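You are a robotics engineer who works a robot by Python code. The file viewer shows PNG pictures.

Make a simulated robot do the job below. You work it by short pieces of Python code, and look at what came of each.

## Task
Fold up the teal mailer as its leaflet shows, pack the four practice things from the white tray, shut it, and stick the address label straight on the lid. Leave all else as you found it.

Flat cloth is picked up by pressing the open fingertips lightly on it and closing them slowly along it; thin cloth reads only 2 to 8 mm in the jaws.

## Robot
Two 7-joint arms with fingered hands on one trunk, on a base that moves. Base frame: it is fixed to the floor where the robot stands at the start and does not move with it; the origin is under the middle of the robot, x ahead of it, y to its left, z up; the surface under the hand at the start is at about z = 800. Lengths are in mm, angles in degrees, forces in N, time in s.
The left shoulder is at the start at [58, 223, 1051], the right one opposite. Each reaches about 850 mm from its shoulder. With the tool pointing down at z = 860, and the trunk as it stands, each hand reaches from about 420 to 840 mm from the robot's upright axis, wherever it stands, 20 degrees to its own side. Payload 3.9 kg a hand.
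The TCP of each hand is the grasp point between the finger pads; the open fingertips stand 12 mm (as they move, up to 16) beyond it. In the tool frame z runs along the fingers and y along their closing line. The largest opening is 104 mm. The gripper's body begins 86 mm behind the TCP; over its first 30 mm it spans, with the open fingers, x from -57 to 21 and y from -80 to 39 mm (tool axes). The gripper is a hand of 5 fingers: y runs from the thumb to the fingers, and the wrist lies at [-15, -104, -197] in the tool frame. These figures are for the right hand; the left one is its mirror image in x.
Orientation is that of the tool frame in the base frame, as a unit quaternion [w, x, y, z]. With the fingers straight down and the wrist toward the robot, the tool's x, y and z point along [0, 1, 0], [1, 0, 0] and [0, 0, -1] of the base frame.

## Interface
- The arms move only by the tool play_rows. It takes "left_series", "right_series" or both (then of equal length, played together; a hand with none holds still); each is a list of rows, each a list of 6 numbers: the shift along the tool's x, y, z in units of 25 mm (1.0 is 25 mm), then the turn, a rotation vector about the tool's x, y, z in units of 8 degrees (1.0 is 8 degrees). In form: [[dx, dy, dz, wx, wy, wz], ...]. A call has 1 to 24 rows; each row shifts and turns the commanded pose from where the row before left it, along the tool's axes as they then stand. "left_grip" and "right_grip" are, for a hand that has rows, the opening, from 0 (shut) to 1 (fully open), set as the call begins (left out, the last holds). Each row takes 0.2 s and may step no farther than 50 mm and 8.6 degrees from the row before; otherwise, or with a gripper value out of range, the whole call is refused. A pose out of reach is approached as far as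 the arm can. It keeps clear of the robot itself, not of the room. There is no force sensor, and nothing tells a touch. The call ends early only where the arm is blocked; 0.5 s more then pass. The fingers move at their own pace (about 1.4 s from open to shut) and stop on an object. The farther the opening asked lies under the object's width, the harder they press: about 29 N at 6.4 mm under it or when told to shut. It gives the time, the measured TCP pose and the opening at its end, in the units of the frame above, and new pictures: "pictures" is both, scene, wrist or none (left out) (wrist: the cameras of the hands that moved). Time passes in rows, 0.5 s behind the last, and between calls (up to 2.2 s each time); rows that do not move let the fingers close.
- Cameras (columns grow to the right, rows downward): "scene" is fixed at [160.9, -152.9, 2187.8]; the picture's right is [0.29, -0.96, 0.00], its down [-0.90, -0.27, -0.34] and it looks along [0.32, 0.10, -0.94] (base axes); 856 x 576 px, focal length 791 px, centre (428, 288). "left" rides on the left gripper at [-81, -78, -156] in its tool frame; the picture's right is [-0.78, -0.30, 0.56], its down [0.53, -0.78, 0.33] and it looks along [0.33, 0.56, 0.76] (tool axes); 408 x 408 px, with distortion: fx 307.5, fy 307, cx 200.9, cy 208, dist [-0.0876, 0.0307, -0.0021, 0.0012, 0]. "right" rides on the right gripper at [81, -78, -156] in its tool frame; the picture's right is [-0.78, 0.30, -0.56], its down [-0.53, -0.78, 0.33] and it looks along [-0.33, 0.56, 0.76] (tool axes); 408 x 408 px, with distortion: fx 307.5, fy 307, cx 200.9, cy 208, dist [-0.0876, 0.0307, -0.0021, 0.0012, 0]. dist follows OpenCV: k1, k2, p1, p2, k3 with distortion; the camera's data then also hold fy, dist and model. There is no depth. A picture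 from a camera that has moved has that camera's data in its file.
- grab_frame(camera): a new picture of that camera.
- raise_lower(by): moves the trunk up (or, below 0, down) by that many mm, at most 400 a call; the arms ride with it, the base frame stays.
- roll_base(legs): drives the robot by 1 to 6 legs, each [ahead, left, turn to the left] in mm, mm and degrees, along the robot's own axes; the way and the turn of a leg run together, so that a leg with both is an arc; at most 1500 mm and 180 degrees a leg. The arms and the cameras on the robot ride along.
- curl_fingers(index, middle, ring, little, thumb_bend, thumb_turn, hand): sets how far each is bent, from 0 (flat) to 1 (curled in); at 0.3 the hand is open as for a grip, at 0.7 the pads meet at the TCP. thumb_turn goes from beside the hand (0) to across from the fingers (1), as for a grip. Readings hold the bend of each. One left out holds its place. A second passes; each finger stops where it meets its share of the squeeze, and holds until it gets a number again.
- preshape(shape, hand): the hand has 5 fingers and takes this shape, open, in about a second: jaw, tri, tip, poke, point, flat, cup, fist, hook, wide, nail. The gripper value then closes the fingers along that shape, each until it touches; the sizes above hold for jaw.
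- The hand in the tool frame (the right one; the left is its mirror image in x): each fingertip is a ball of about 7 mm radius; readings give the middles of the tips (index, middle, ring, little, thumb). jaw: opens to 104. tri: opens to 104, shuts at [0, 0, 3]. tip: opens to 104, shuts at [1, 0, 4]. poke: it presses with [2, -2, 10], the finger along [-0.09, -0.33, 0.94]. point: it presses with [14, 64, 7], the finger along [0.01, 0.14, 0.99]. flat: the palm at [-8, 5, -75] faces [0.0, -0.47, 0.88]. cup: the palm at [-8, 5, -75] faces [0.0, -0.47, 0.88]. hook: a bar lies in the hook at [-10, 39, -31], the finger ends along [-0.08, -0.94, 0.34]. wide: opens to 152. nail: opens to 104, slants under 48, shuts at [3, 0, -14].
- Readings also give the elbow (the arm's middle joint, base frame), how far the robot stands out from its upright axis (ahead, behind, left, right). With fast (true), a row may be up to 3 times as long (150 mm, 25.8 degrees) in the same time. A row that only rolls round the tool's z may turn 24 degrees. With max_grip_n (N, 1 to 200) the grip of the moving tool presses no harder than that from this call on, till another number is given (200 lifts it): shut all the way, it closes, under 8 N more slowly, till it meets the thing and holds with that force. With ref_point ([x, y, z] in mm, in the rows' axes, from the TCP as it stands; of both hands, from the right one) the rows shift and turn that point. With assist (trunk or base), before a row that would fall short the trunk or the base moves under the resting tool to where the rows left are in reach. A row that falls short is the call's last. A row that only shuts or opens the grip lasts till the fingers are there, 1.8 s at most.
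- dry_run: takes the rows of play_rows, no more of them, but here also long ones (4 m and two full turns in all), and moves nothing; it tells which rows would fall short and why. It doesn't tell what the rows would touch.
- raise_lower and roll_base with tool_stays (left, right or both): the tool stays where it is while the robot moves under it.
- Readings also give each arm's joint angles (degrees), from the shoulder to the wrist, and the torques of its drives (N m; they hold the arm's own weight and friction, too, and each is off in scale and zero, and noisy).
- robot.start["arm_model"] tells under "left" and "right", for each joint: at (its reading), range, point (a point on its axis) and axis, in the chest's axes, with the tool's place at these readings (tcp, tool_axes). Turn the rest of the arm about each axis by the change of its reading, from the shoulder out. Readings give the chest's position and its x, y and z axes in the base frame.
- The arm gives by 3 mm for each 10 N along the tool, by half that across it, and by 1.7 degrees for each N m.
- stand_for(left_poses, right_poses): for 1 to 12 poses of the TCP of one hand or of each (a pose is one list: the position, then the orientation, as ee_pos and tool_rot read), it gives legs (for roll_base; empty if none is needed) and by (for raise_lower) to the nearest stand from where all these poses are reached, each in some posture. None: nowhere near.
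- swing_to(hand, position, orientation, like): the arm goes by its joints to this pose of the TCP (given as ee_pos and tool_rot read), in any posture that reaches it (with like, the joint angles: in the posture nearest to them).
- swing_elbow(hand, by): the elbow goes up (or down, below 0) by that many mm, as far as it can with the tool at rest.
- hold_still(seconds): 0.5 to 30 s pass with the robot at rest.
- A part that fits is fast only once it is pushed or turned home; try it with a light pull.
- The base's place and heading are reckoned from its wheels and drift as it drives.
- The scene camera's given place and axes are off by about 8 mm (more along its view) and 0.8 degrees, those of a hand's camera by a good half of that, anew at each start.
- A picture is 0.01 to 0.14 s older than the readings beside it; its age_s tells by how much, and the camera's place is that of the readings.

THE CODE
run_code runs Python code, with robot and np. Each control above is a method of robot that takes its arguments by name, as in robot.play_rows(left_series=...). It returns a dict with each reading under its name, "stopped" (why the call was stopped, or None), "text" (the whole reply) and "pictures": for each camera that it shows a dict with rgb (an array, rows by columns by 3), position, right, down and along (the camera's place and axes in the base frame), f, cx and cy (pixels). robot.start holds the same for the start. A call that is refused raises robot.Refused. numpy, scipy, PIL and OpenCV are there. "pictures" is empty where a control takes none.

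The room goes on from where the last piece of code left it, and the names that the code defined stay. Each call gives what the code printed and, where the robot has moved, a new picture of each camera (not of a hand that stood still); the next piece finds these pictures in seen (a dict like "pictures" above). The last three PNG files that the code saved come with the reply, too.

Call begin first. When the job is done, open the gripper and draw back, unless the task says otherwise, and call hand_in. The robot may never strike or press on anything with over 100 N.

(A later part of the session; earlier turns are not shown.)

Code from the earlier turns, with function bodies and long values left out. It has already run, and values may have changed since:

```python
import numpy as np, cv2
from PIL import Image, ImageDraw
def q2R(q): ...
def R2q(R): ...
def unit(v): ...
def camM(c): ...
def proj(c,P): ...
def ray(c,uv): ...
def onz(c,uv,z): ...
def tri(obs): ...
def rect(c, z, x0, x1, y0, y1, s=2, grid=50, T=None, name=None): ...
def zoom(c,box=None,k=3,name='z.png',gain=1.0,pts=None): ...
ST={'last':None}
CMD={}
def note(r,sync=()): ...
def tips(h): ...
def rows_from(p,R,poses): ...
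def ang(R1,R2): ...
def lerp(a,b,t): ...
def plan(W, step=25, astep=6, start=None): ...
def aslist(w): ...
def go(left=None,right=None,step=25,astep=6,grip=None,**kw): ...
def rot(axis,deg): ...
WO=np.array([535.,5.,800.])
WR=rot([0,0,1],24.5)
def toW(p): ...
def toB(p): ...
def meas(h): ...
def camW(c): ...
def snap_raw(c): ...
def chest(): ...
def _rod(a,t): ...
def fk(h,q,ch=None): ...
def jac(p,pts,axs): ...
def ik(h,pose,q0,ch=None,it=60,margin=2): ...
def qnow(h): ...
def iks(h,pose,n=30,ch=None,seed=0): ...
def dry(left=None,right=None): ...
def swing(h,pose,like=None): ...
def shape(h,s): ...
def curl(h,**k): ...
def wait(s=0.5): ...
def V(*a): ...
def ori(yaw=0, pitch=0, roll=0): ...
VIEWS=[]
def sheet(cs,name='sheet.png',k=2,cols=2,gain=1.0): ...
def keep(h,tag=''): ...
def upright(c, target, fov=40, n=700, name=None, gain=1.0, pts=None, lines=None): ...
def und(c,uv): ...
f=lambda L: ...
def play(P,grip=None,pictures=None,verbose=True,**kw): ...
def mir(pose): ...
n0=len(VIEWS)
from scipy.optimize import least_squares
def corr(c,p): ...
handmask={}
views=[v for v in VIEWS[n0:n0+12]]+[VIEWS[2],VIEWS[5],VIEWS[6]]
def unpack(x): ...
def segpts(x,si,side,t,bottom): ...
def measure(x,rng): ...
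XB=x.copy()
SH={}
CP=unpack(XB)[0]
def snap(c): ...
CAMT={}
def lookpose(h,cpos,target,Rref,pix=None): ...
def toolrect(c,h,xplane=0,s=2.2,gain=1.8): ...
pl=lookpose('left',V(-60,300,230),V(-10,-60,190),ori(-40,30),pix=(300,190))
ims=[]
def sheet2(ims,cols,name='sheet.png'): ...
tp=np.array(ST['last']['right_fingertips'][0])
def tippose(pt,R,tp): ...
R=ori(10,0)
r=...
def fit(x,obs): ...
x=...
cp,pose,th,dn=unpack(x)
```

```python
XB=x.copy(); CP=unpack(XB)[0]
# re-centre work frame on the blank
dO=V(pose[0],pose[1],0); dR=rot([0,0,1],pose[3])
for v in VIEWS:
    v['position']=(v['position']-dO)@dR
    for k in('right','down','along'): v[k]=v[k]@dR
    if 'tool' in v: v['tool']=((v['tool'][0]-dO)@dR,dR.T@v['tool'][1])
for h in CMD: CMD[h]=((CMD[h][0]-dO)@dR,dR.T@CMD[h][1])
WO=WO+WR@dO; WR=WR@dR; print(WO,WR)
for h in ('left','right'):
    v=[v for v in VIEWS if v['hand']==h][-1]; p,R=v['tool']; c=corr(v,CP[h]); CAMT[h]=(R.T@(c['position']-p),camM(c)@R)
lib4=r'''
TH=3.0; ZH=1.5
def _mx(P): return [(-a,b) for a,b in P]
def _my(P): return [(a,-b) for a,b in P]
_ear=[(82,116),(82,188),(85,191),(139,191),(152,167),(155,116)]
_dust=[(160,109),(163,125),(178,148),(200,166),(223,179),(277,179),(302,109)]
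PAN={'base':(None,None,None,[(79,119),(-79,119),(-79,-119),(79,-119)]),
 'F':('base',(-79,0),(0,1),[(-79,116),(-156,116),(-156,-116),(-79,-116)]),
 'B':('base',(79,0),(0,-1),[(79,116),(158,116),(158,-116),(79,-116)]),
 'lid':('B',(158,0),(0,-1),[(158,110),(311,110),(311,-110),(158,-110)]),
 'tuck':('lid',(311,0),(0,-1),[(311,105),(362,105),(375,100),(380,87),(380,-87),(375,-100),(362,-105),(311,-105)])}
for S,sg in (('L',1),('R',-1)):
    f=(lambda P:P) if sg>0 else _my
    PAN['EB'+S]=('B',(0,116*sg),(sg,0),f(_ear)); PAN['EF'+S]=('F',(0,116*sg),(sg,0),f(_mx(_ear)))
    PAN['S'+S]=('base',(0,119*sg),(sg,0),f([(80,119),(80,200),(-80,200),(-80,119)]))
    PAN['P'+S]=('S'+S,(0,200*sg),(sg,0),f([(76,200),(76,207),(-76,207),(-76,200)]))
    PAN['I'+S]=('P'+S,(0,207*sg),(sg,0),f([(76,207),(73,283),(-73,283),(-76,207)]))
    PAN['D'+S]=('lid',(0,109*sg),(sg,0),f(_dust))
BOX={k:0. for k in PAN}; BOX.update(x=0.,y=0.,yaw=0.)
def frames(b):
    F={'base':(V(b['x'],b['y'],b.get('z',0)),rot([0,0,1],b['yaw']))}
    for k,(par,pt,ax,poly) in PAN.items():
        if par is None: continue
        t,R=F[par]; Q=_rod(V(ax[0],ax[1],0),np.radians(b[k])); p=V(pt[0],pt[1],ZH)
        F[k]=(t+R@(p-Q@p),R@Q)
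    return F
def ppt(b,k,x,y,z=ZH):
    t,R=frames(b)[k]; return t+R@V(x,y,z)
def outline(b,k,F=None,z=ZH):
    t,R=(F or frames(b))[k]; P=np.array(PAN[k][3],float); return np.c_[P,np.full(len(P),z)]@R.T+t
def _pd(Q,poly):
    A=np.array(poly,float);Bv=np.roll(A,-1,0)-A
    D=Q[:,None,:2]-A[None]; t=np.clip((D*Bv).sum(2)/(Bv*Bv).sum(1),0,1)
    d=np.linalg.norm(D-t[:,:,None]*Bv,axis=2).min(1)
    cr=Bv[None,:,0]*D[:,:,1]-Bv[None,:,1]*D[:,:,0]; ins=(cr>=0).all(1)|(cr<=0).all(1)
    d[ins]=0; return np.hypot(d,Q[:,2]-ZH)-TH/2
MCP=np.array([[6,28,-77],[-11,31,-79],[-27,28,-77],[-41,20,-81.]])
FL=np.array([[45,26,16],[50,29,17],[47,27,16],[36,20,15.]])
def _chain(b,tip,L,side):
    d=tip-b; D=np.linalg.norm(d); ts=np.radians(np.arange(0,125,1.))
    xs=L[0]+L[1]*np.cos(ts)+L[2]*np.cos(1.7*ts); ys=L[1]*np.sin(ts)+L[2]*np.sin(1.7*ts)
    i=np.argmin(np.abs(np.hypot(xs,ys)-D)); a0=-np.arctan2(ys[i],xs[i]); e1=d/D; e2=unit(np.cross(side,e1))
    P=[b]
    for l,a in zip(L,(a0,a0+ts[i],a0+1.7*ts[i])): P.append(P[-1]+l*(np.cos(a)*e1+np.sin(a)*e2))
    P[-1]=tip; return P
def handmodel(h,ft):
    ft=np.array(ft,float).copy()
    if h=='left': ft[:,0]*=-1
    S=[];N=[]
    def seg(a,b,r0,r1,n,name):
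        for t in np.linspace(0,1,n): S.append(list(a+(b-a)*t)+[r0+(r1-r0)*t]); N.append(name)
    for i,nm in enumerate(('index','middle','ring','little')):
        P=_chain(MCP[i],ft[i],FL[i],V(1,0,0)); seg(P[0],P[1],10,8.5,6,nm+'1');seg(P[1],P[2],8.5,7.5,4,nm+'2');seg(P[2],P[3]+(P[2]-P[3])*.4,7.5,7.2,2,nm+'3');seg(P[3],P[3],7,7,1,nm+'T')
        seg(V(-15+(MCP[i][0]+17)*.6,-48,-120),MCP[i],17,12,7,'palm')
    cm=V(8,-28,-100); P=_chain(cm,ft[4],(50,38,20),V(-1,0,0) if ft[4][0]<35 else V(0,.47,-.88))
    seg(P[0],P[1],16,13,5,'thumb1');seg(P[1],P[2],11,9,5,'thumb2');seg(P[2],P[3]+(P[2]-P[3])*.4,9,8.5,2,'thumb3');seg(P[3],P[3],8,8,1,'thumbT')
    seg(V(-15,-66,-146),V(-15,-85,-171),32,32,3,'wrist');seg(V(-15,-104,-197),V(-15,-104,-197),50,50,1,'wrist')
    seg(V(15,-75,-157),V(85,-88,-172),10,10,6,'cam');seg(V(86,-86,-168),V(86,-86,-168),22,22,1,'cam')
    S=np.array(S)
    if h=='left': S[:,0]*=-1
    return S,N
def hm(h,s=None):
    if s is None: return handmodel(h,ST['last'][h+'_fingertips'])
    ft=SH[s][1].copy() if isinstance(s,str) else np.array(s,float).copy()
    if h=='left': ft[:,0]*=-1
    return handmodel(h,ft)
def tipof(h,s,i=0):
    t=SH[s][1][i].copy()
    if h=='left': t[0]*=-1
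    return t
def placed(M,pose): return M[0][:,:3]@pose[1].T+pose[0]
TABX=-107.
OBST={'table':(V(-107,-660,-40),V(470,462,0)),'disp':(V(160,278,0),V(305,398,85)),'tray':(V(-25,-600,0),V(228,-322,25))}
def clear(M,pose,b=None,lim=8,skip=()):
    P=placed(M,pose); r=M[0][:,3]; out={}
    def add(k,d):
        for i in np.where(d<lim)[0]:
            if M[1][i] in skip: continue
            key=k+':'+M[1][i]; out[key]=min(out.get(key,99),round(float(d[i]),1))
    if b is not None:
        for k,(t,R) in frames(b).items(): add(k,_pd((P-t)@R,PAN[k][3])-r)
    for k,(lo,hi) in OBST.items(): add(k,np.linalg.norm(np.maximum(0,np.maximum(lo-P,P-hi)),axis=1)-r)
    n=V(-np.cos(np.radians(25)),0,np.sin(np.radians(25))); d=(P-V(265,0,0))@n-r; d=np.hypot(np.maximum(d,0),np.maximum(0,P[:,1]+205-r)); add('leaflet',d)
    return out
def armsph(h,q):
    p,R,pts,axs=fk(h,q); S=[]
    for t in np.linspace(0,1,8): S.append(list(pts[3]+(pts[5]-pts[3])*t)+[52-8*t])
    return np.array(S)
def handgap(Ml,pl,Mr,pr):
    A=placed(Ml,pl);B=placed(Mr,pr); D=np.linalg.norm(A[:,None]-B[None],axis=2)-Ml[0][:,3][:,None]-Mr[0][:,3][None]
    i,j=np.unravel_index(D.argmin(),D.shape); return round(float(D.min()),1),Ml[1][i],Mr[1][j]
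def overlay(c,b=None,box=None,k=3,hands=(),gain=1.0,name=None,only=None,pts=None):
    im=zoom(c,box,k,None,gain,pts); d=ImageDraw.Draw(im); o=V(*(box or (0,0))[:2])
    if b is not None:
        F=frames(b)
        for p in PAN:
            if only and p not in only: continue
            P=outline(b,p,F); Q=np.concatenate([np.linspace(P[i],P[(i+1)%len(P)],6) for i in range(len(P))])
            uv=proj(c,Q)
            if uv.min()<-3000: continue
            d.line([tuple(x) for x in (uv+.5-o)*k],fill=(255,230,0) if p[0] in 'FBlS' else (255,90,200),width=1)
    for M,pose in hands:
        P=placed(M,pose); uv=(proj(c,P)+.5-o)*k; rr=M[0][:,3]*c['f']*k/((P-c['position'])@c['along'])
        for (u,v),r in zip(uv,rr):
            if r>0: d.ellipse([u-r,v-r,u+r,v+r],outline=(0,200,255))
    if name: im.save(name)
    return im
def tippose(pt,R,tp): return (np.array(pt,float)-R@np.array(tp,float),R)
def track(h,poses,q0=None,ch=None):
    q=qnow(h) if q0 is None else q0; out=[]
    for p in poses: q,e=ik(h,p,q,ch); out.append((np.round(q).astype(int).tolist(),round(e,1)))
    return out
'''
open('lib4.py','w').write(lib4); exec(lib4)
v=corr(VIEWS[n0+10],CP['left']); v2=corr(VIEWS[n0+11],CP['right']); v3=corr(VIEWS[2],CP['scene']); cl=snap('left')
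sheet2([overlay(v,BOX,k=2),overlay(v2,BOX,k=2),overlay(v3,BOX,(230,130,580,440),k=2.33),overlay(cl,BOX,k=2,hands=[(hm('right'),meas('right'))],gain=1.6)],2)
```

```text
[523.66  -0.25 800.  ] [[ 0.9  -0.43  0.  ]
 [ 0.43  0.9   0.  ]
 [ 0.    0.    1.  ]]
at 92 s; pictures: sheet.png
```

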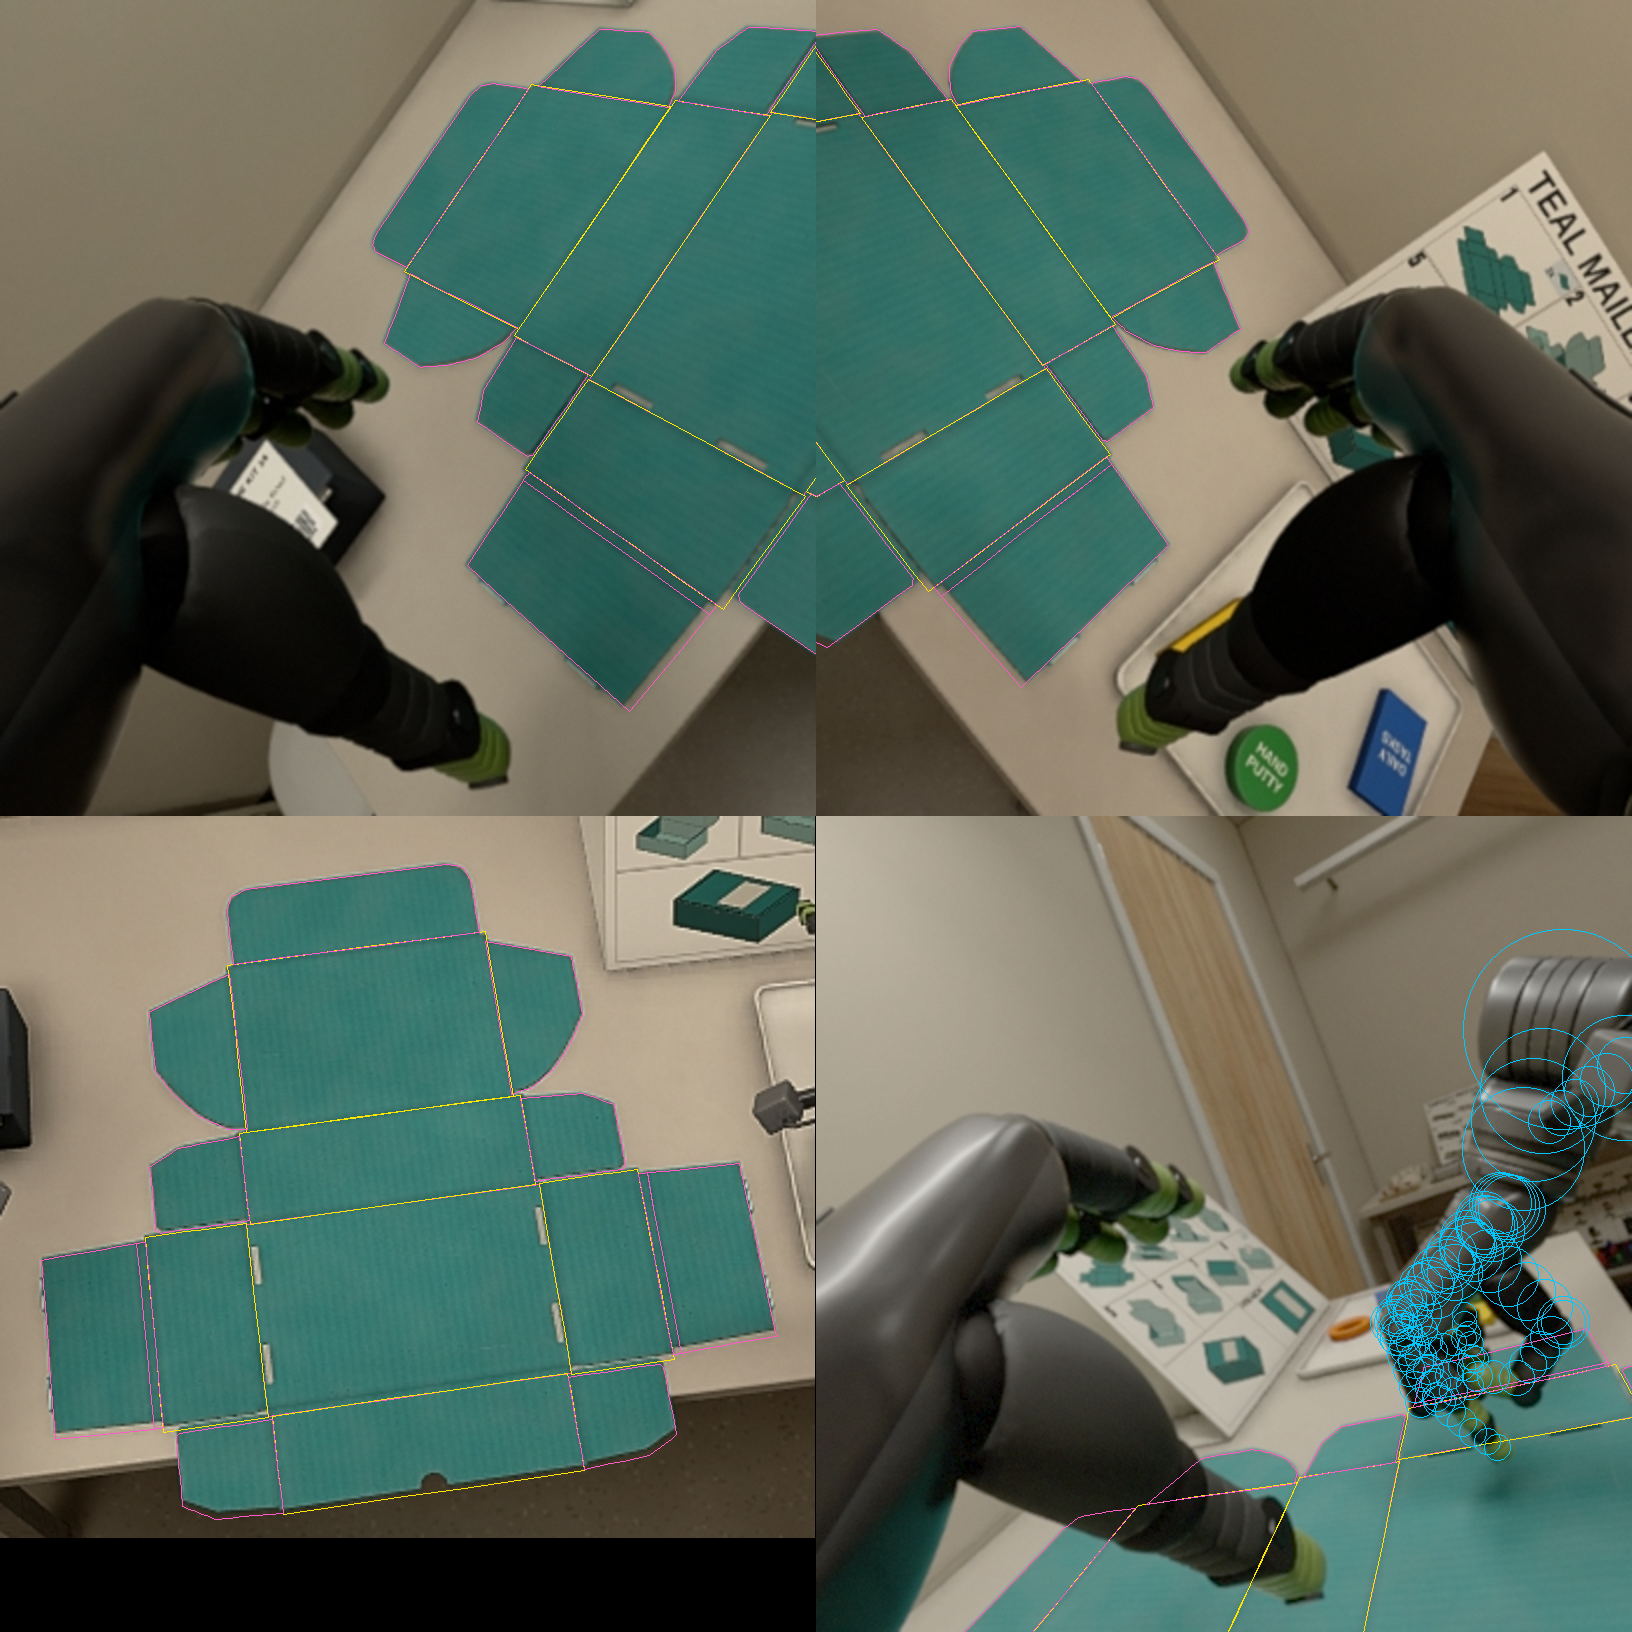

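```python
acc=[]
for v in views:
    c=corr(v,CP[v['hand']]); c=dict(c); img=c['rgb'].copy()
    m=np.ones(img.shape[:2],np.uint8)*255
    if v['hand']!='scene': m[handmask[v['hand']]]=0
    m[:3]=0;m[-3:]=0;m[:,:3]=0;m[:,-3:]=0
    a=np.array(rect(c,3,-170,390,-300,300,s=2,grid=0)).astype(float)
    mm=np.array(rect(dict(c,rgb=np.dstack([m]*3)),3,-170,390,-300,300,s=2,grid=0))[:,:,0]>250
    a[~mm]=np.nan; acc.append(a)
import warnings; warnings.simplefilter('ignore')
Mn=np.nanmean(np.array(acc),0); G=Mn[:,:,1]
xs=390-(np.arange(G.shape[0])+.5)/2; ys=300-(np.arange(G.shape[1])+.5)/2
from scipy.signal import find_peaks
from scipy.ndimage import gaussian_filter1d as g1
def dips(prof,ax):
    p=g1(np.nan_to_num(prof),1.5)-g1(np.nan_to_num(prof),10); i,_=find_peaks(-p,height=1.0); return [(ax[j],round(-p[j],1)) for j in i]
print('x creases',dips(np.nanmean(G[:,(abs(ys)<80)&(abs(ys)>20)],1),xs))
for lo,hi in((-5,5),(95,135),(-135,-95),(225,270)): print('y creases',lo,hi,dips(np.nanmean(G[(xs>lo)&(xs<hi)],0),ys))
Rr=Mn[:,:,0]
def edges(prof,ax,t=95): 
    s=(prof>t).astype(int); return [ax[j]-.25 for j in np.where(np.diff(s)!=0)[0]]
print('y edges at x=40',edges(np.nanmean(Rr[abs(xs-40)<5],0),ys)); print('y edges at x=0',edges(np.nanmean(Rr[abs(xs)<5],0),ys))
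print('x edges y=113',edges(np.nanmean(Rr[:,abs(ys-112.5)<1],1),xs),'y=240',edges(np.nanmean(Rr[:,abs(ys-240)<3],1),xs),edges(np.nanmean(Rr[:,abs(ys+240)<3],1),xs))
Gd=Mn[:,:,1]-Mn[:,:,0]; print('front edge',edges(np.nanmean(Gd[:,abs(abs(ys)-50)<20],1),xs,25))
print('table edge',edges(np.nanmean(Rr[:,abs(ys-240)<20],1),xs,110),edges(np.nanmean(Rr[:,abs(ys+240)<20],1),xs,110))
```

```text
x creases [(np.float64(376.25), np.float64(8.2)), (np.float64(307.25), np.float64(3.4)), (np.float64(157.75), np.float64(4.2)), (np.float64(79.75), np.float64(4.7)), (np.float64(-73.75), np.float64(6.3)), (np.float64(-153.75), np.float64(23.1))]
y creases -5 5 [(np.float64(280.75), np.float64(9.2)), (np.float64(269.75), np.float64(1.4)), (np.float64(261.25), np.float64(1.2)), (np.float64(254.25), np.float64(1.3)), (np.float64(245.75), np.float64(1.2)), (np.float64(230.75), np.float64(1.3)), (np.float64(222.75), np.float64(1.2)), (np.float64(206.75), np.float64(4.6)), (np.float64(199.25), np.float64(3.0)), (np.float64(181.25), np.float64(1.0)), (np.float64(173.75), np.float64(1.3)), (np.float64(165.75), np.float64(1.7)), (np.float64(120.75), np.float64(5.0)), (np.float64(94.75), np.float64(1.2)), (np.float64(57.25), np.float64(1.4)), (np.float64(25.75), np.float64(1.2)), (np.float64(-12.25), np.float64(1.0)), (np.float64(-20.75), np.float64(1.4)), (np.float64(-28.25), np.float64(1.0)), (np.float64(-58.75), np.float64(1.3)), (np.float64(-82.25), np.float64(1.4)), (np.float64(-97.25), np.float64(1.2)), (np.float64(-104.75), np.float64(1.1)), (np.float64(-120.75), np.float64(5.9)), (np.float64(-141.75), np.float64(1.2)), (np.float64(-157.25), np.float64(1.4)), (np.float64(-172.25), np.float64(1.1)), (np.float64(-179.25), np.float64(1.5)), (np.float64(-199.25), np.float64(3.2)), (np.float64(-206.25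), np.float64(4.5)), (np.float64(-222.25), np.float64(1.1)), (np.float64(-260.75), np.float64(1.2)), (np.float64(-268.25), np.float64(1.3)), (np.float64(-280.75), np.float64(15.0))]
y creases 95 135 [(np.float64(187.75), np.float64(8.6)), (np.float64(169.75), np.float64(1.4)), (np.float64(117.75), np.float64(5.1)), (np.float64(18.75), np.float64(1.0)), (np.float64(-117.75), np.float64(4.7)), (np.float64(-164.25), np.float64(1.2)), (np.float64(-180.25), np.float64(1.5)), (np.float64(-188.75), np.float64(13.0))]
y creases -135 -95 [(np.float64(285.25), np.float64(1.2)), (np.float64(265.75), np.float64(1.5)), (np.float64(240.75), np.float64(1.6)), (np.float64(192.25), np.float64(15.6)), (np.float64(175.75), np.float64(1.2)), (np.float64(168.75), np.float64(1.3)), (np.float64(160.75), np.float64(1.3)), (np.float64(137.75), np.float64(1.2)), (np.float64(129.75), np.float64(1.1)), (np.float64(117.25), np.float64(5.2)), (np.float64(97.25), np.float64(1.5)), (np.float64(89.75), np.float64(1.5)), (np.float64(81.75), np.float64(1.3)), (np.float64(74.25), np.float64(1.2)), (np.float64(66.75), np.float64(1.8)), (np.float64(58.75), np.float64(1.3)), (np.float64(51.25), np.float64(1.1)), (np.float64(43.25), np.float64(1.1)), (np.float64(35.75), np.float64(1.5)), (np.float64(28.25), np.float64(1.4)), (np.float64(20.25), np.float64(1.3)), (np.float64(12.25), np.float64(1.5)), (np.float64(4.75), np.float64(1.1)), (np.float64(-2.75), np.float64(1.1)), (np.float64(-10.25), np.float64(1.3)), (np.float64(-18.25), np.float64(1.2)), (np.float64(-25.75), np.float64(1.3)), (np.float64(-33.75), np.float64(1.5)), (np.float64(-48.75), np.float64(1.3)), (np.float64(-56.25), np.float64(1.5)), (np.float64(-63.75), np.float64(1.0)), (np.float64(-71.75), np.float64(1.5)), (np.float64(-79.25), np.float64(1.2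)), (np.float64(-87.25), np.float64(1.1)), (np.float64(-94.75), np.float64(1.0)), (np.float64(-117.75), np.float64(6.0)), (np.float64(-138.25), np.float64(1.1)), (np.float64(-146.25), np.float64(1.1)), (np.float64(-168.75), np.float64(1.2)), (np.float64(-176.75), np.float64(1.3)), (np.float64(-192.75), np.float64(9.8))]
y creases 225 270 [(np.float64(294.75), np.float64(1.2)), (np.float64(283.75), np.float64(19.3)), (np.float64(176.25), np.float64(8.7)), (np.float64(109.75), np.float64(4.6)), (np.float64(-109.75), np.float64(5.2)), (np.float64(-177.25), np.float64(11.9)), (np.float64(-205.25), np.float64(2.5)), (np.float64(-280.75), np.float64(1.1)), (np.float64(-287.75), np.float64(1.3))]
y edges at x=40 [np.float64(283.5), np.float64(116.0), np.float64(114.0), np.float64(-113.5), np.float64(-116.5), np.float64(-282.5)]
y edges at x=0 [np.float64(283.0), np.float64(-282.0)]
x edges y=113 [np.float64(300.0)] y=240 [np.float64(76.0), np.float64(-71.0), np.float64(-101.0)] [np.float64(75.0), np.float64(-70.5), np.float64(-110.0)]
front edge [np.float64(378.5), np.float64(-152.0)]
table edge [np.float64(76.5), np.float64(-71.5), np.float64(-100.5)] [np.float64(259.0), np.float64(256.0), np.float64(75.5), np.float64(-70.5), np.float64(-110.0)]
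at 92 s; pictures: none, as the robot has not moved
```

```python
dO=V(3,0,0)
for v in VIEWS:
    v['position']=v['position']-dO
    if 'tool' in v: v['tool']=(v['tool'][0]-dO,v['tool'][1])
for h in CMD: CMD[h]=(CMD[h][0]-dO,CMD[h][1])
WO=WO+WR@dO
_ear=[(80,117.7),(80,187),(83,190),(137,190),(149,167),(152,117.7)]
_dust=[(157,109.7),(160,125),(175,148),(197,166),(220,178.5),(274,178.5),(299,109.7)]
PAN={'base':(None,None,None,[(77,120.7),(-77,120.7),(-77,-120.7),(77,-120.7)]),
 'F':('base',(-77,0),(0,1),[(-77,117.7),(-155,117.7),(-155,-117.7),(-77,-117.7)]),
 'B':('base',(77,0),(0,-1),[(77,117.7),(155,117.7),(155,-117.7),(77,-117.7)]),
 'lid':('B',(155,0),(0,-1),[(155,109.7),(304,109.7),(304,-109.7),(155,-109.7)]),
 'tuck':('lid',(304,0),(0,-1),[(304,105),(357,105),(370,100),(375,87),(375,-87),(370,-100),(357,-105),(304,-105)])}
for S,sg in (('L',1),('R',-1)):
    f=(lambda P:P) if sg>0 else _my
    PAN['EB'+S]=('B',(0,117.7*sg),(sg,0),f(_ear)); PAN['EF'+S]=('F',(0,117.7*sg),(sg,0),f(_mx(_ear)))
    PAN['S'+S]=('base',(0,120.7*sg),(sg,0),f([(78.5,120.7),(78.5,199.3),(-78.5,199.3),(-78.5,120.7)]))
    PAN['P'+S]=('S'+S,(0,199.3*sg),(sg,0),f([(74.5,199.3),(74.5,206.5),(-74.5,206.5),(-74.5,199.3)]))
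    PAN['I'+S]=('P'+S,(0,206.5*sg),(sg,0),f([(74.5,206.5),(72,282.5),(-72,282.5),(-74.5,206.5)]))
    PAN['D'+S]=('lid',(0,109.7*sg),(sg,0),f(_dust))
OBST['table']=(V(-110,-660,-40),V(470,462,0))
def B_(**k): return dict(BOX,**k)
def under(b,k,x,y,d=7): return ppt(b,k,x,y,-d)
Mp=hm('right','point'); tpP=tipof('right','point'); Ml=hm('left','tip')
holdL=(V(-15,15,10+2),ori(-90,0))
print(clear(Ml,holdL,BOX),track('left',[holdL]))
for yaw in (30,50):
    path=[]
    for a in (0,15,30,45,60,75,90,105,120,135):
        b=B_(F=a); R=ori(yaw,np.interp(a,[0,45,90,135],[62,45,25,5]))
        ps=tippose(under(b,'F',-138,-45),R,tpP); path.append(ps)
        print(a,clear(Mp,ps,b,lim=4),clear(Ml,holdL,b,skip=('indexT','thumbT','index3','thumb3')),handgap(Ml,holdL,Mp,ps))
    print(track('right',plan({'right':path},60,15)['right']))
```

```text
{'base:index3': 5.8, 'base:indexT': -0.4, 'base:thumb3': 7.2, 'base:thumbT': -0.3, 'table:indexT': 2.6, 'table:thumbT': 2.7} [([72, 18, -51, 78, 81, -82, -41], 0.0)]
0 {'F:index2': -8.0, 'F:index3': -8.0, 'F:indexT': 0.0} {} (110.3, 'indexT', 'indexT')
15 {'F:index2': -6.3, 'F:index3': -6.3, 'F:indexT': 0.0} {} (108.9, 'index2', 'indexT')
30 {'F:index2': -4.2, 'F:index3': -4.2, 'F:indexT': -0.0} {} (103.2, 'index2', 'indexT')
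45 {'F:index2': -2.0, 'F:index3': -2.0, 'F:indexT': 0.0} {} (93.9, 'index1', 'indexT')
60 {'F:index2': 0.1, 'F:index3': 0.0, 'F:indexT': -0.0} {} (81.9, 'index1', 'indexT')
75 {'F:index2': 2.4, 'F:index3': 1.0, 'F:indexT': -0.0} {} (67.8, 'index1', 'indexT')
90 {'F:index3': 1.9, 'F:indexT': 0.0} {} (52.7, 'index1', 'indexT')
105 {'F:index3': 2.8, 'F:indexT': 0.0} {} (37.0, 'index1', 'indexT')
120 {'F:index3': 3.7, 'F:indexT': -0.0} {'F:index1': 8.0, 'F:thumb1': 4.2, 'F:thumb2': 6.2} (22.0, 'index1', 'indexT')
135 {'F:indexT': 0.0} {'F:index1': -6.5, 'F:index2': -3.0, 'F:middle1': 7.6, 'F:thumb1': -3.2, 'F:thumb2': -8.3} (8.2, 'index1', 'indexT')
[([71, 33, -68, 117, 28, -80, 61], 0.0), ([60, 41, -71, 127, 8, -69, 68], 0.0), ([47, 47, -73, 131, -19, -56, 77], 0.0), ([31, 50, -70, 128, -54, -44, 95], 0.1), ([20, 51, -68, 119, -94, -43, 124], 0.2), ([19, 53, -65, 127, -78, -39, 109], 0.3), ([22, 56, -64, 134, -58, -39, 94], 0.2), ([30, 58, -65, 139, -38, -42, 81], 0.1), ([42, 59, -69, 142, -18, -48, 73], 1.8), ([57, 59, -74, 142, 0, -52, 68], 4.6), ([66, 57, -74, 141, 17, -58, 62], 0.0), ([74, 54, -74, 137, 31, -62, 57], 0.1), ([79, 51, -74, 131, 43, -65, 52], 0.1), ([83, 47, -75, 125, 52, -69, 48], 0.0)]
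0 {'F:index1': -2.7, 'F:index2': -8.4, 'F:index3': -8.0, 'F:indexT': 0.0, 'F:middle1': 3.5, 'EFR:ring1': -1.2, 'EFR:palm': -4.3, 'EFR:little1': -2.3} {} (110.3, 'indexT', 'indexT')
15 {'F:index1': -1.3, 'F:index2': -8.9, 'F:index3': -7.1, 'F:indexT': 0.0, 'F:middle1': 3.9, 'F:ring1': 3.5, 'EFR:ring1': -1.2, 'EFR:palm': -6.3, 'EFR:little1': -4.3} {} (108.9, 'index2', 'indexT')
30 {'F:index1': 1.1, 'F:index2': -6.9, 'F:index3': -5.8, 'F:indexT': -0.0, 'F:ring1': 3.0, 'EFR:ring1': -0.0, 'EFR:palm': -2.9, 'EFR:little1': -4.3} {} (103.2, 'index2', 'indexT')
45 {'F:index2': -4.2, 'F:index3': -4.1, 'F:indexT': 0.0, 'F:ring1': 1.9, 'EFR:ring1': 1.1, 'EFR:little1': -3.5, 'EFR:palm': 3.5} {} (93.9, 'index1', 'indexT')
60 {'F:index2': -2.1, 'F:index3': -2.1, 'F:indexT': -0.0, 'F:ring1': 3.2, 'EFR:ring1': 3.0, 'EFR:little1': -2.1, 'EFR:little2': 0.2} {} (81.9, 'index1', 'indexT')
75 {'F:index2': 0.2, 'F:index3': 0.1, 'F:indexT': -0.0, 'EFR:little1': -1.0, 'EFR:little2': -1.0} {} (67.8, 'index1', 'indexT')
90 {'F:index2': 2.9, 'F:index3': 1.1, 'F:indexT': 0.0, 'EFR:little1': 2.9, 'EFR:little2': 2.9} {} (52.7, 'index1', 'indexT')
105 {'F:index3': 2.2, 'F:indexT': 0.0} {} (37.0, 'index1', 'indexT')
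120 {'F:index3': 3.3, 'F:indexT': -0.0} {'F:index1': 8.0, 'F:thumb1': 4.2, 'F:thumb2': 6.2} (22.0, 'index1', 'indexT')
135 {'F:indexT': -0.0} {'F:index1': -6.5, 'F:index2': -3.0, 'F:middle1': 7.6, 'F:thumb1': -3.2, 'F:thumb2': -8.3} (8.2, 'index1', 'indexT')
[([70, 35, -66, 116, 32, -75, 57], 0.0), ([58, 45, -66, 125, 16, -56, 60], 0.0), ([42, 52, -62, 126, -6, -34, 66], 0.0), ([16, 48, -42, 121, -35, -7, 77], 0.2), ([-4, 29, -17, 111, -45, 29, 69], 0.0), ([-1, 40, -22, 118, -48, 17, 80], 0.0), ([10, 54, -35, 124, -51, 4, 92], 0.0), ([36, 65, -61, 129, -43, -8, 97], 0.1), ([67, 69, -88, 131, -19, -14, 85], 0.0), ([93, 67, -107, 131, 3, -17, 73], 0.0), ([112, 61, -122, 129, 22, -17, 66], 0.2), ([126, 53, -133, 126, 37, -16, 61], 0.2), ([137, 42, -144, 121, 51, -10, 59], 0.3), ([138, 35, -145, 115, 90, -12, 25], 0.1)]
at 92 s; pictures: none, as the robot has not moved
```

```python
go(right=(V(-150,-150,150),ori(35,30)),left=(V(-5,120,150),ori(-90,0)),step=40)
def setshape(h,s):
    if s=='stick': shape(h,'point'); wait(.5); curl(h,index=0.0)
    else: shape(h,s)
    r=wait(1.0); return r
r=setshape('right','stick'); SH['stick']=(r['right_bend'],np.array(r['right_fingertips'])); print(SH['stick'])
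r=setshape('left','tip'); print(r['left_fingertips'])
Ms=hm('right','stick'); tpS=tipof('right','stick')
holdL=(V(-5,15,10+2),ori(-90,0))
def Fpose(a,r=138,y=-45,yaw=35,d=7): return tippose(under(B_(F=a),'F',-r,y,d),ori(yaw,np.interp(a,[0,45,90,135],[50,35,15,0])),tpS)
path=[]
for a in (0,15,30,45,60,75,90,105,120,135):
    b=B_(F=a); ps=Fpose(a); path.append(ps)
    print(a,clear(Ms,ps,b,lim=4),clear(Ml,holdL,b,skip=('indexT','thumbT','index3','thumb3')),handgap(Ml,holdL,Ms,ps))
print(track('right',plan({'right':path},60,15)['right']))
```

```text
NOTE right hand out of reach, approached as far as the arm can row 10 (row 10: joint 4 at its end (1 is at the shoulder); short by 20.0 mm and 4.0 degrees)
STOPPED None
left err [ 1.34 -2.12  0.1 ] at [ -3.66 117.88 150.1 ] [ 84.8  26.6 -43.3  76.2  92.2 -97.8 -42.2]
right err [14.9  10.15 -8.6 ] at [-135.1  -139.85  141.4 ] [ 65.   69.9 -47.1 144.1  50.3 -53.9  45.4]
Traceback (most recent call last):
  File "code19", line 2, in <module>
    go(right=(V(-150,-150,150),ori(35,30)),left=(V(-5,120,150),ori(-90,0)),step=40)
    ~~^^^^^^^^^^^^^^^^^^^^^^^^^^^^^^^^^^^^^^^^^^^^^^^^^^^^^^^^^^^^^^^^^^^^^^^^^^^^^
  File "code8", line 22, in play
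    raise RuntimeError('stopped')
RuntimeError: stopped
at 95 s; pictures: scene, right, left
```

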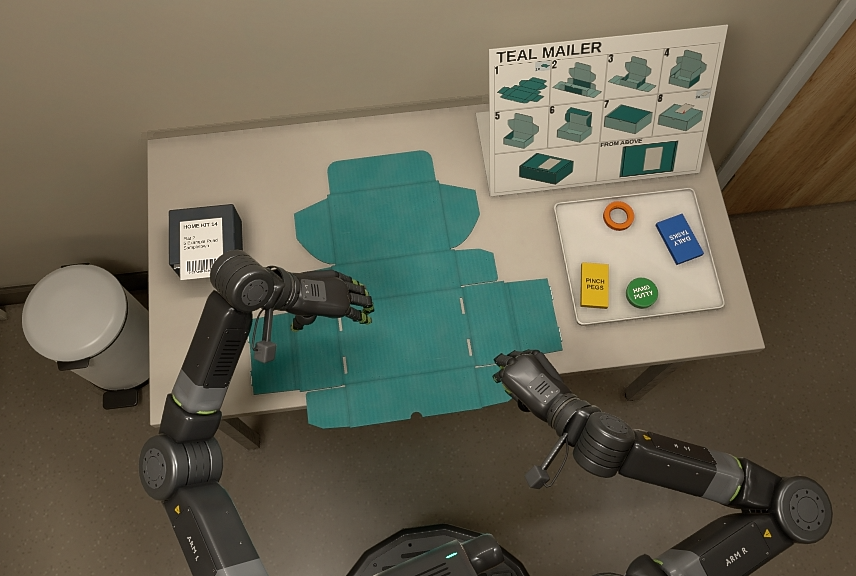

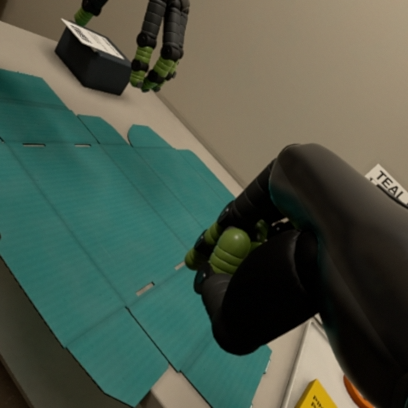

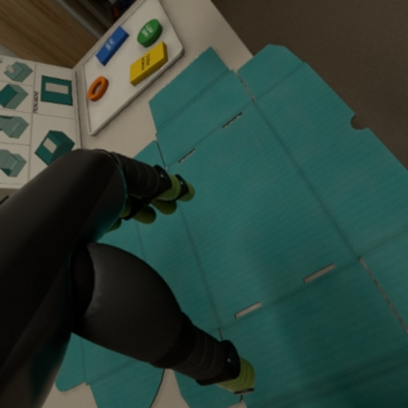

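```python
print(chest())
r=note(robot.raise_lower(by=120,tool_stays='both'),('left','right')); print(r['stopped'],chest(),r['trunk travel left (down, up)'],meas('left')[0],meas('right')[0],qnow('left'),qnow('right'))
def setshape(h,s):
    if s=='stick': shape(h,'point'); wait(.5); curl(h,index=0.0)
    else: shape(h,s)
    r=wait(1.0); return r
r=setshape('right','stick'); SH['stick']=(r['right_bend'],np.array(r['right_fingertips'])); print(SH['stick'])
r=setshape('left','tip'); print(r['left_fingertips'])
Ms=hm('right','stick'); tpS=tipof('right','stick')
holdL=(V(-5,15,10+2),ori(-90,0))
def Fpose(a,r=138,y=-45,yaw=35,d=7): return tippose(under(B_(F=a),'F',-r,y,d),ori(yaw,np.interp(a,[0,45,90,135],[50,35,15,0])),tpS)
path=[]
for a in (0,15,30,45,60,75,90,105,120,135):
    b=B_(F=a); ps=Fpose(a); path.append(ps)
    print(a,clear(Ms,ps,b,lim=4),clear(Ml,holdL,b,skip=('indexT','thumbT','index3','thumb3')),handgap(Ml,holdL,Ms,ps))
print(track('right',plan({'right':path},60,15)['right']))
```

```text
(array([-544.74,   10.75,  257.3 ]), array([[ 0.99,  0.02,  0.17],
       [-0.02,  1.  , -0.  ],
       [-0.17,  0.  ,  0.99]]))
None (array([-582.9 ,   11.31,  378.1 ]), array([[ 1.  ,  0.02,  0.04],
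       [-0.02,  1.  , -0.  ],
       [-0.04,  0.  ,  1.  ]])) [-295.0, 96.0] [ -2.85 117.72 148.5 ] [-134.43 -139.39  140.8 ] [ 69.3  24.9 -49.6  66.   88.8 -86.7 -56.3] [ 42.6  65.5 -58.5 132.5  24.6 -38.   48.4]
([0.06, 1.0, 1.0, 1.0, 0.99, 0.87], array([[ 10.9,  88.8, -16.9],
       [ -9.9,  -7.5, -57.3],
       [-24.6,  -9.7, -63.2],
       [-37.7,  -9.7, -67. ],
       [ 17.1,  30.7, -26.4]]))
[[-0.2, 58.0, 2.5], [9.7, -4.0, -47.1], [25.2, -6.6, -54.6], [35.6, -7.7, -62.8], [-0.2, -60.0, 2.4]]
0 {'F:index2': -3.6, 'F:index3': -3.6, 'F:indexT': 0.0} {} (120.2, 'indexT', 'indexT')
15 {'F:index2': -1.6, 'F:index3': -1.6, 'F:indexT': -0.0} {} (118.8, 'index2', 'indexT')
30 {'F:index2': 0.4, 'F:index3': 0.2, 'F:indexT': -0.0} {} (113.1, 'index2', 'indexT')
45 {'F:index2': 2.5, 'F:index3': 1.0, 'F:indexT': -0.0} {} (103.8, 'index1', 'indexT')
60 {'F:index3': 1.7, 'F:indexT': -0.0} {} (91.8, 'index1', 'indexT')
75 {'F:index3': 2.5, 'F:indexT': -0.0} {} (77.7, 'index1', 'indexT')
90 {'F:index3': 3.2, 'F:indexT': 0.0} {} (62.5, 'index1', 'indexT')
105 {'F:indexT': 0.0} {} (46.8, 'index1', 'indexT')
120 {'F:indexT': 0.0} {} (31.5, 'index1', 'indexT')
135 {'F:indexT': -0.0} {'F:index1': 3.2, 'F:index2': 5.3, 'F:thumb1': 2.2, 'F:thumb2': 1.3} (17.7, 'index1', 'indexT')
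[([27, 60, -55, 128, 0, -30, 58], 0.0), ([10, 51, -47, 120, -22, -19, 65], 0.0), ([-6, 35, -32, 108, -43, -1, 67], 0.0), ([-13, 13, -14, 92, -51, 24, 56], 0.0), ([-12, 24, -24, 101, -55, 10, 69], 0.0), ([-1, 40, -42, 109, -52, -9, 80], 0.0), ([14, 50, -59, 115, -38, -21, 79], 0.0), ([30, 54, -72, 119, -18, -30, 70], 0.0), ([43, 55, -80, 122, 0, -36, 62], 0.1), ([54, 54, -85, 121, 16, -41, 55], 0.0), ([61, 52, -87, 119, 28, -44, 50], 0.0), ([67, 49, -89, 115, 38, -47, 45], 0.0), ([71, 46, -91, 110, 47, -50, 40], 0.0)]
at 104 s; pictures: scene, right, left
```

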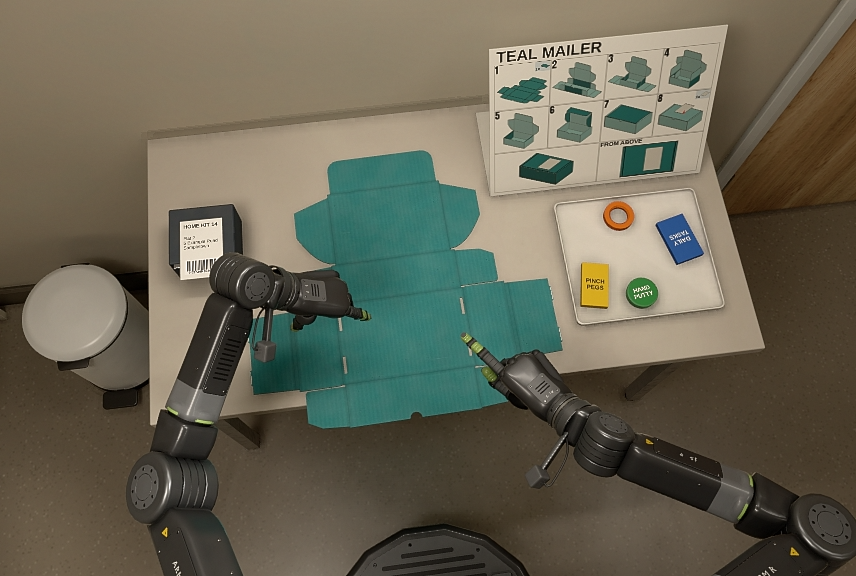

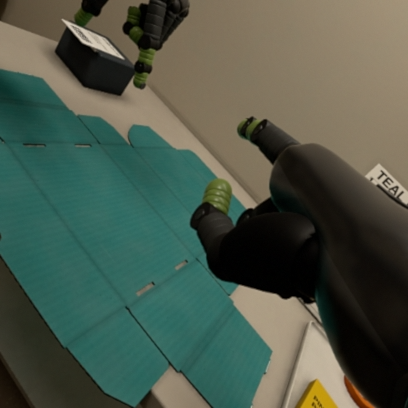

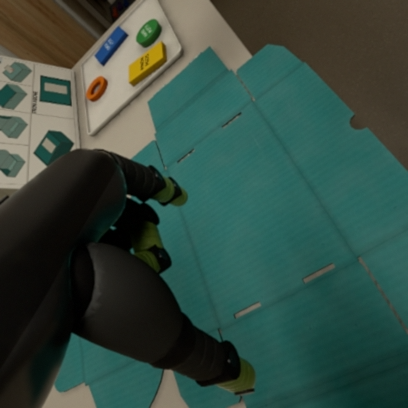

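```python
def st(h):
    r=ST['last']; print(h[0],'err',meas(h)[0]-CMD[h][0],'tips',tips(h)[[0,4]].round(1).tolist(),'tq',r[h+'_joint torques'])
wait(.5); print(ST['last']['right_fingertips'][0]); tpS=np.array(ST['last']['right_fingertips'][0])
go(left=(V(-5,15,25),ori(-90,0)),right=tippose(V(-190,-60,60),ori(35,45),tpS),step=30)
st('left')
for z in (14,11,8,6):
    go(left=(V(-5,15,z),ori(-90,0)),step=4,verbose=False); st('left')
go(right=[tippose(V(-185,-60,-18),ori(35,50),tpS),Fpose(0,d=16)],step=15)
```

```text
[12.3, 95.8, -23.4]
l t 108.9 err [-1.68  2.32  1.9 ] 0.3 deg gap 98.0 q [62, 11, -54, 54, 81, -73, -60]
r t 108.9 err [ 1.84 -0.87 -2.01] 0.2 deg gap 50.1 q [-21, 33, -22, 115, -46, 4, 63]
l err [-1.68  2.32  1.9 ] tips [[-6.7, -40.7, 24.2], [-7.1, 77.3, 24.7]] tq [18.18, 0.03, 4.64, 3.61, 0.74, 0.35, -0.07]
l err [-0.87  2.15  1.3 ] tips [[-5.9, -40.8, 12.6], [-6.3, 77.2, 13.1]] tq [18.16, -0.77, 4.49, 3.4, 0.67, 0.49, -0.11]
l err [-0.43  2.38  0.6 ] tips [[-5.4, -40.6, 8.9], [-5.8, 77.4, 9.4]] tq [18.0, -0.68, 4.45, 3.26, 0.69, 0.46, -0.12]
l err [-0.2   2.16  2.2 ] tips [[-5.2, -40.8, 7.6], [-5.2, 77.4, 9.3]] tq [16.58, -0.88, 4.06, 2.82, 0.53, 0.47, -0.15]
l err [0.37 0.57 3.6 ] tips [[-4.6, -42.4, 7.0], [-4.6, 75.8, 8.7]] tq [15.76, -0.6, 3.47, 2.55, 0.35, 0.41, -0.12]
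r t 113.9 err [-0.52  0.97 -1.57] 0.1 deg gap 50.1 q [-12, 12, -14, 87, -46, 27, 50]
at 114 s; pictures: scene, right, left
```

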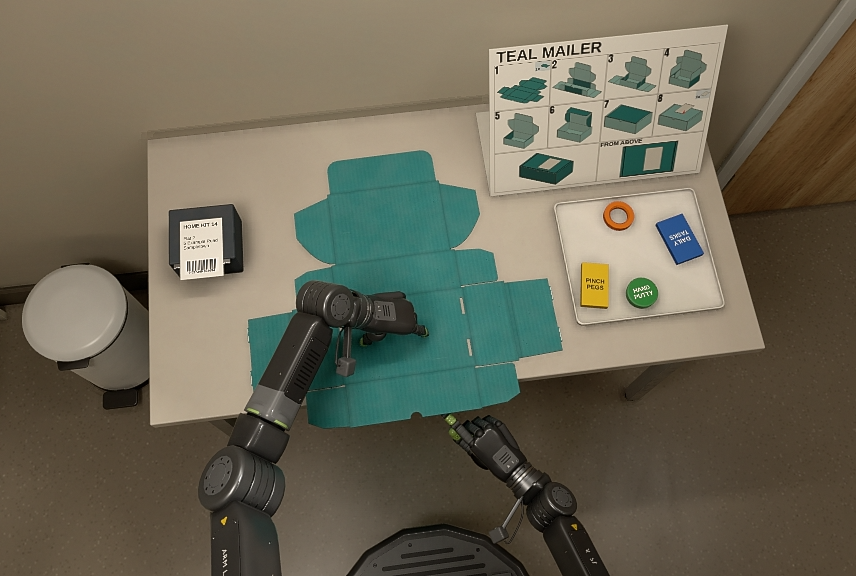

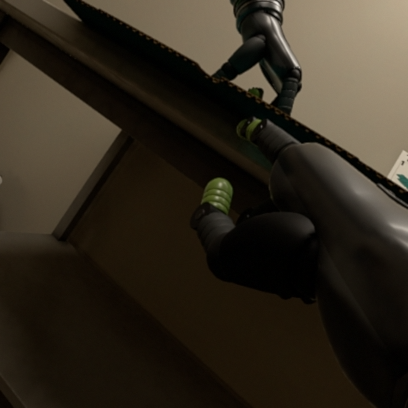

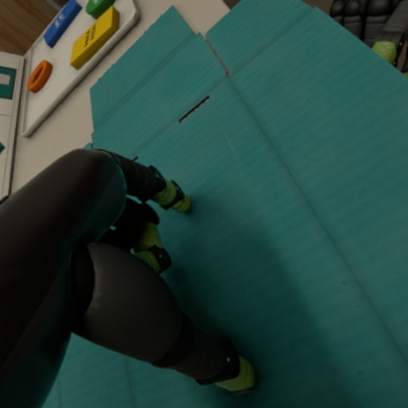

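```python
go(right=[Fpose(a) for a in range(0,51,5)],step=8); st('left'); st('right')
def look(b=None,hands=('scene','left','right'),box=(230,130,580,440),gain=1.3,name='o.png',k=1.7,only=None,pts=None):
    global LAST
    LAST={h:snap(h) for h in hands}
    sheet2([overlay(LAST[h],b,box if h=='scene' else None,k=(408*k/max(box[2]-box[0],box[3]-box[1]) if h=='scene' else k),gain=gain,only=only,pts=pts) for h in hands],3,name)
look(B_(F=50),k=1.4)
```

```text
r t 118.9 err [-1.28  0.9   0.77] 0.2 deg gap 42.5 q [13, 50, -57, 115, -29, -21, 70]
l err [ 2.89 -0.19  7.2 ] tips [[-1.3, -36.0, 9.5], [-3.1, 70.9, 11.5]] tq [11.35, 0.39, 1.49, 1.5, -0.08, -0.69, -0.2]
r err [-1.28  0.9   0.77] tips [[-125.9, -47.2, 32.5], [-172.9, -72.6, 10.9]] tq [9.11, 4.95, 5.68, 6.82, -0.82, 0.62, 0.17]
at 119 s; pictures: scene, right, left, o.png
```

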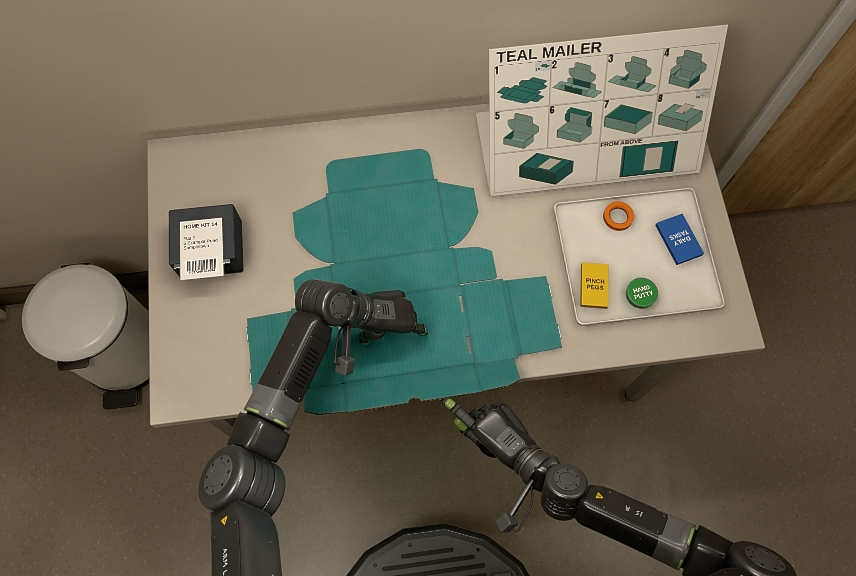

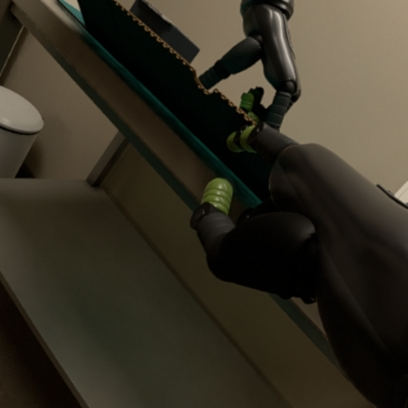

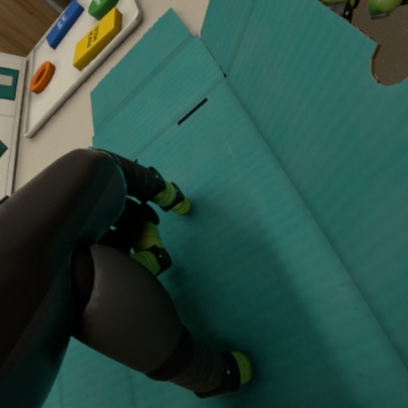

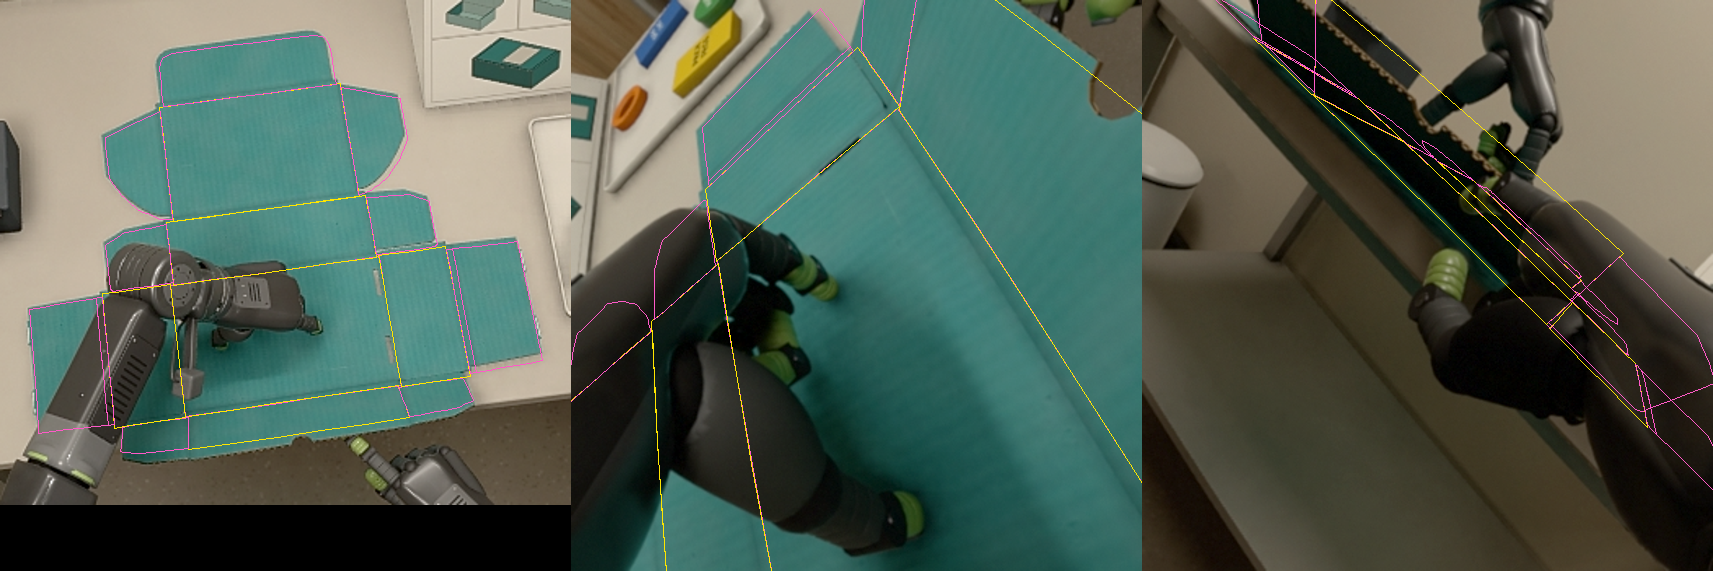

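```python
BOX.update(x=4,y=1)
go(left=(V(-5,15,4),ori(-90,0)),step=4,verbose=False)
go(right=[Fpose(a,r=142) for a in range(55,101,5)],step=8); st('left'); st('right'); print(ST['last']['right_fingertips'][0])
look(B_(F=90),k=1.4)
```

```text
r t 124.7 err [-0.92 -0.35  1.8 ] 0.9 deg gap 47.6 q [53, 53, -80, 119, 26, -42, 47]
l err [ 1.41 -0.04  8.9 ] tips [[-4.3, -36.3, 8.0], [-5.9, 69.9, 12.0]] tq [11.9, 0.6, 0.92, 0.51, -0.51, -0.58, -0.19]
r err [-0.92 -0.35  1.8 ] tips [[-75.6, -41.2, 66.1], [-127.0, -77.5, 58.8]] tq [11.6, 4.38, 6.49, 2.05, -0.93, 0.14, 0.26]
[16.6, 93.7, -20.3]
at 125 s; pictures: scene, right, o.png
```

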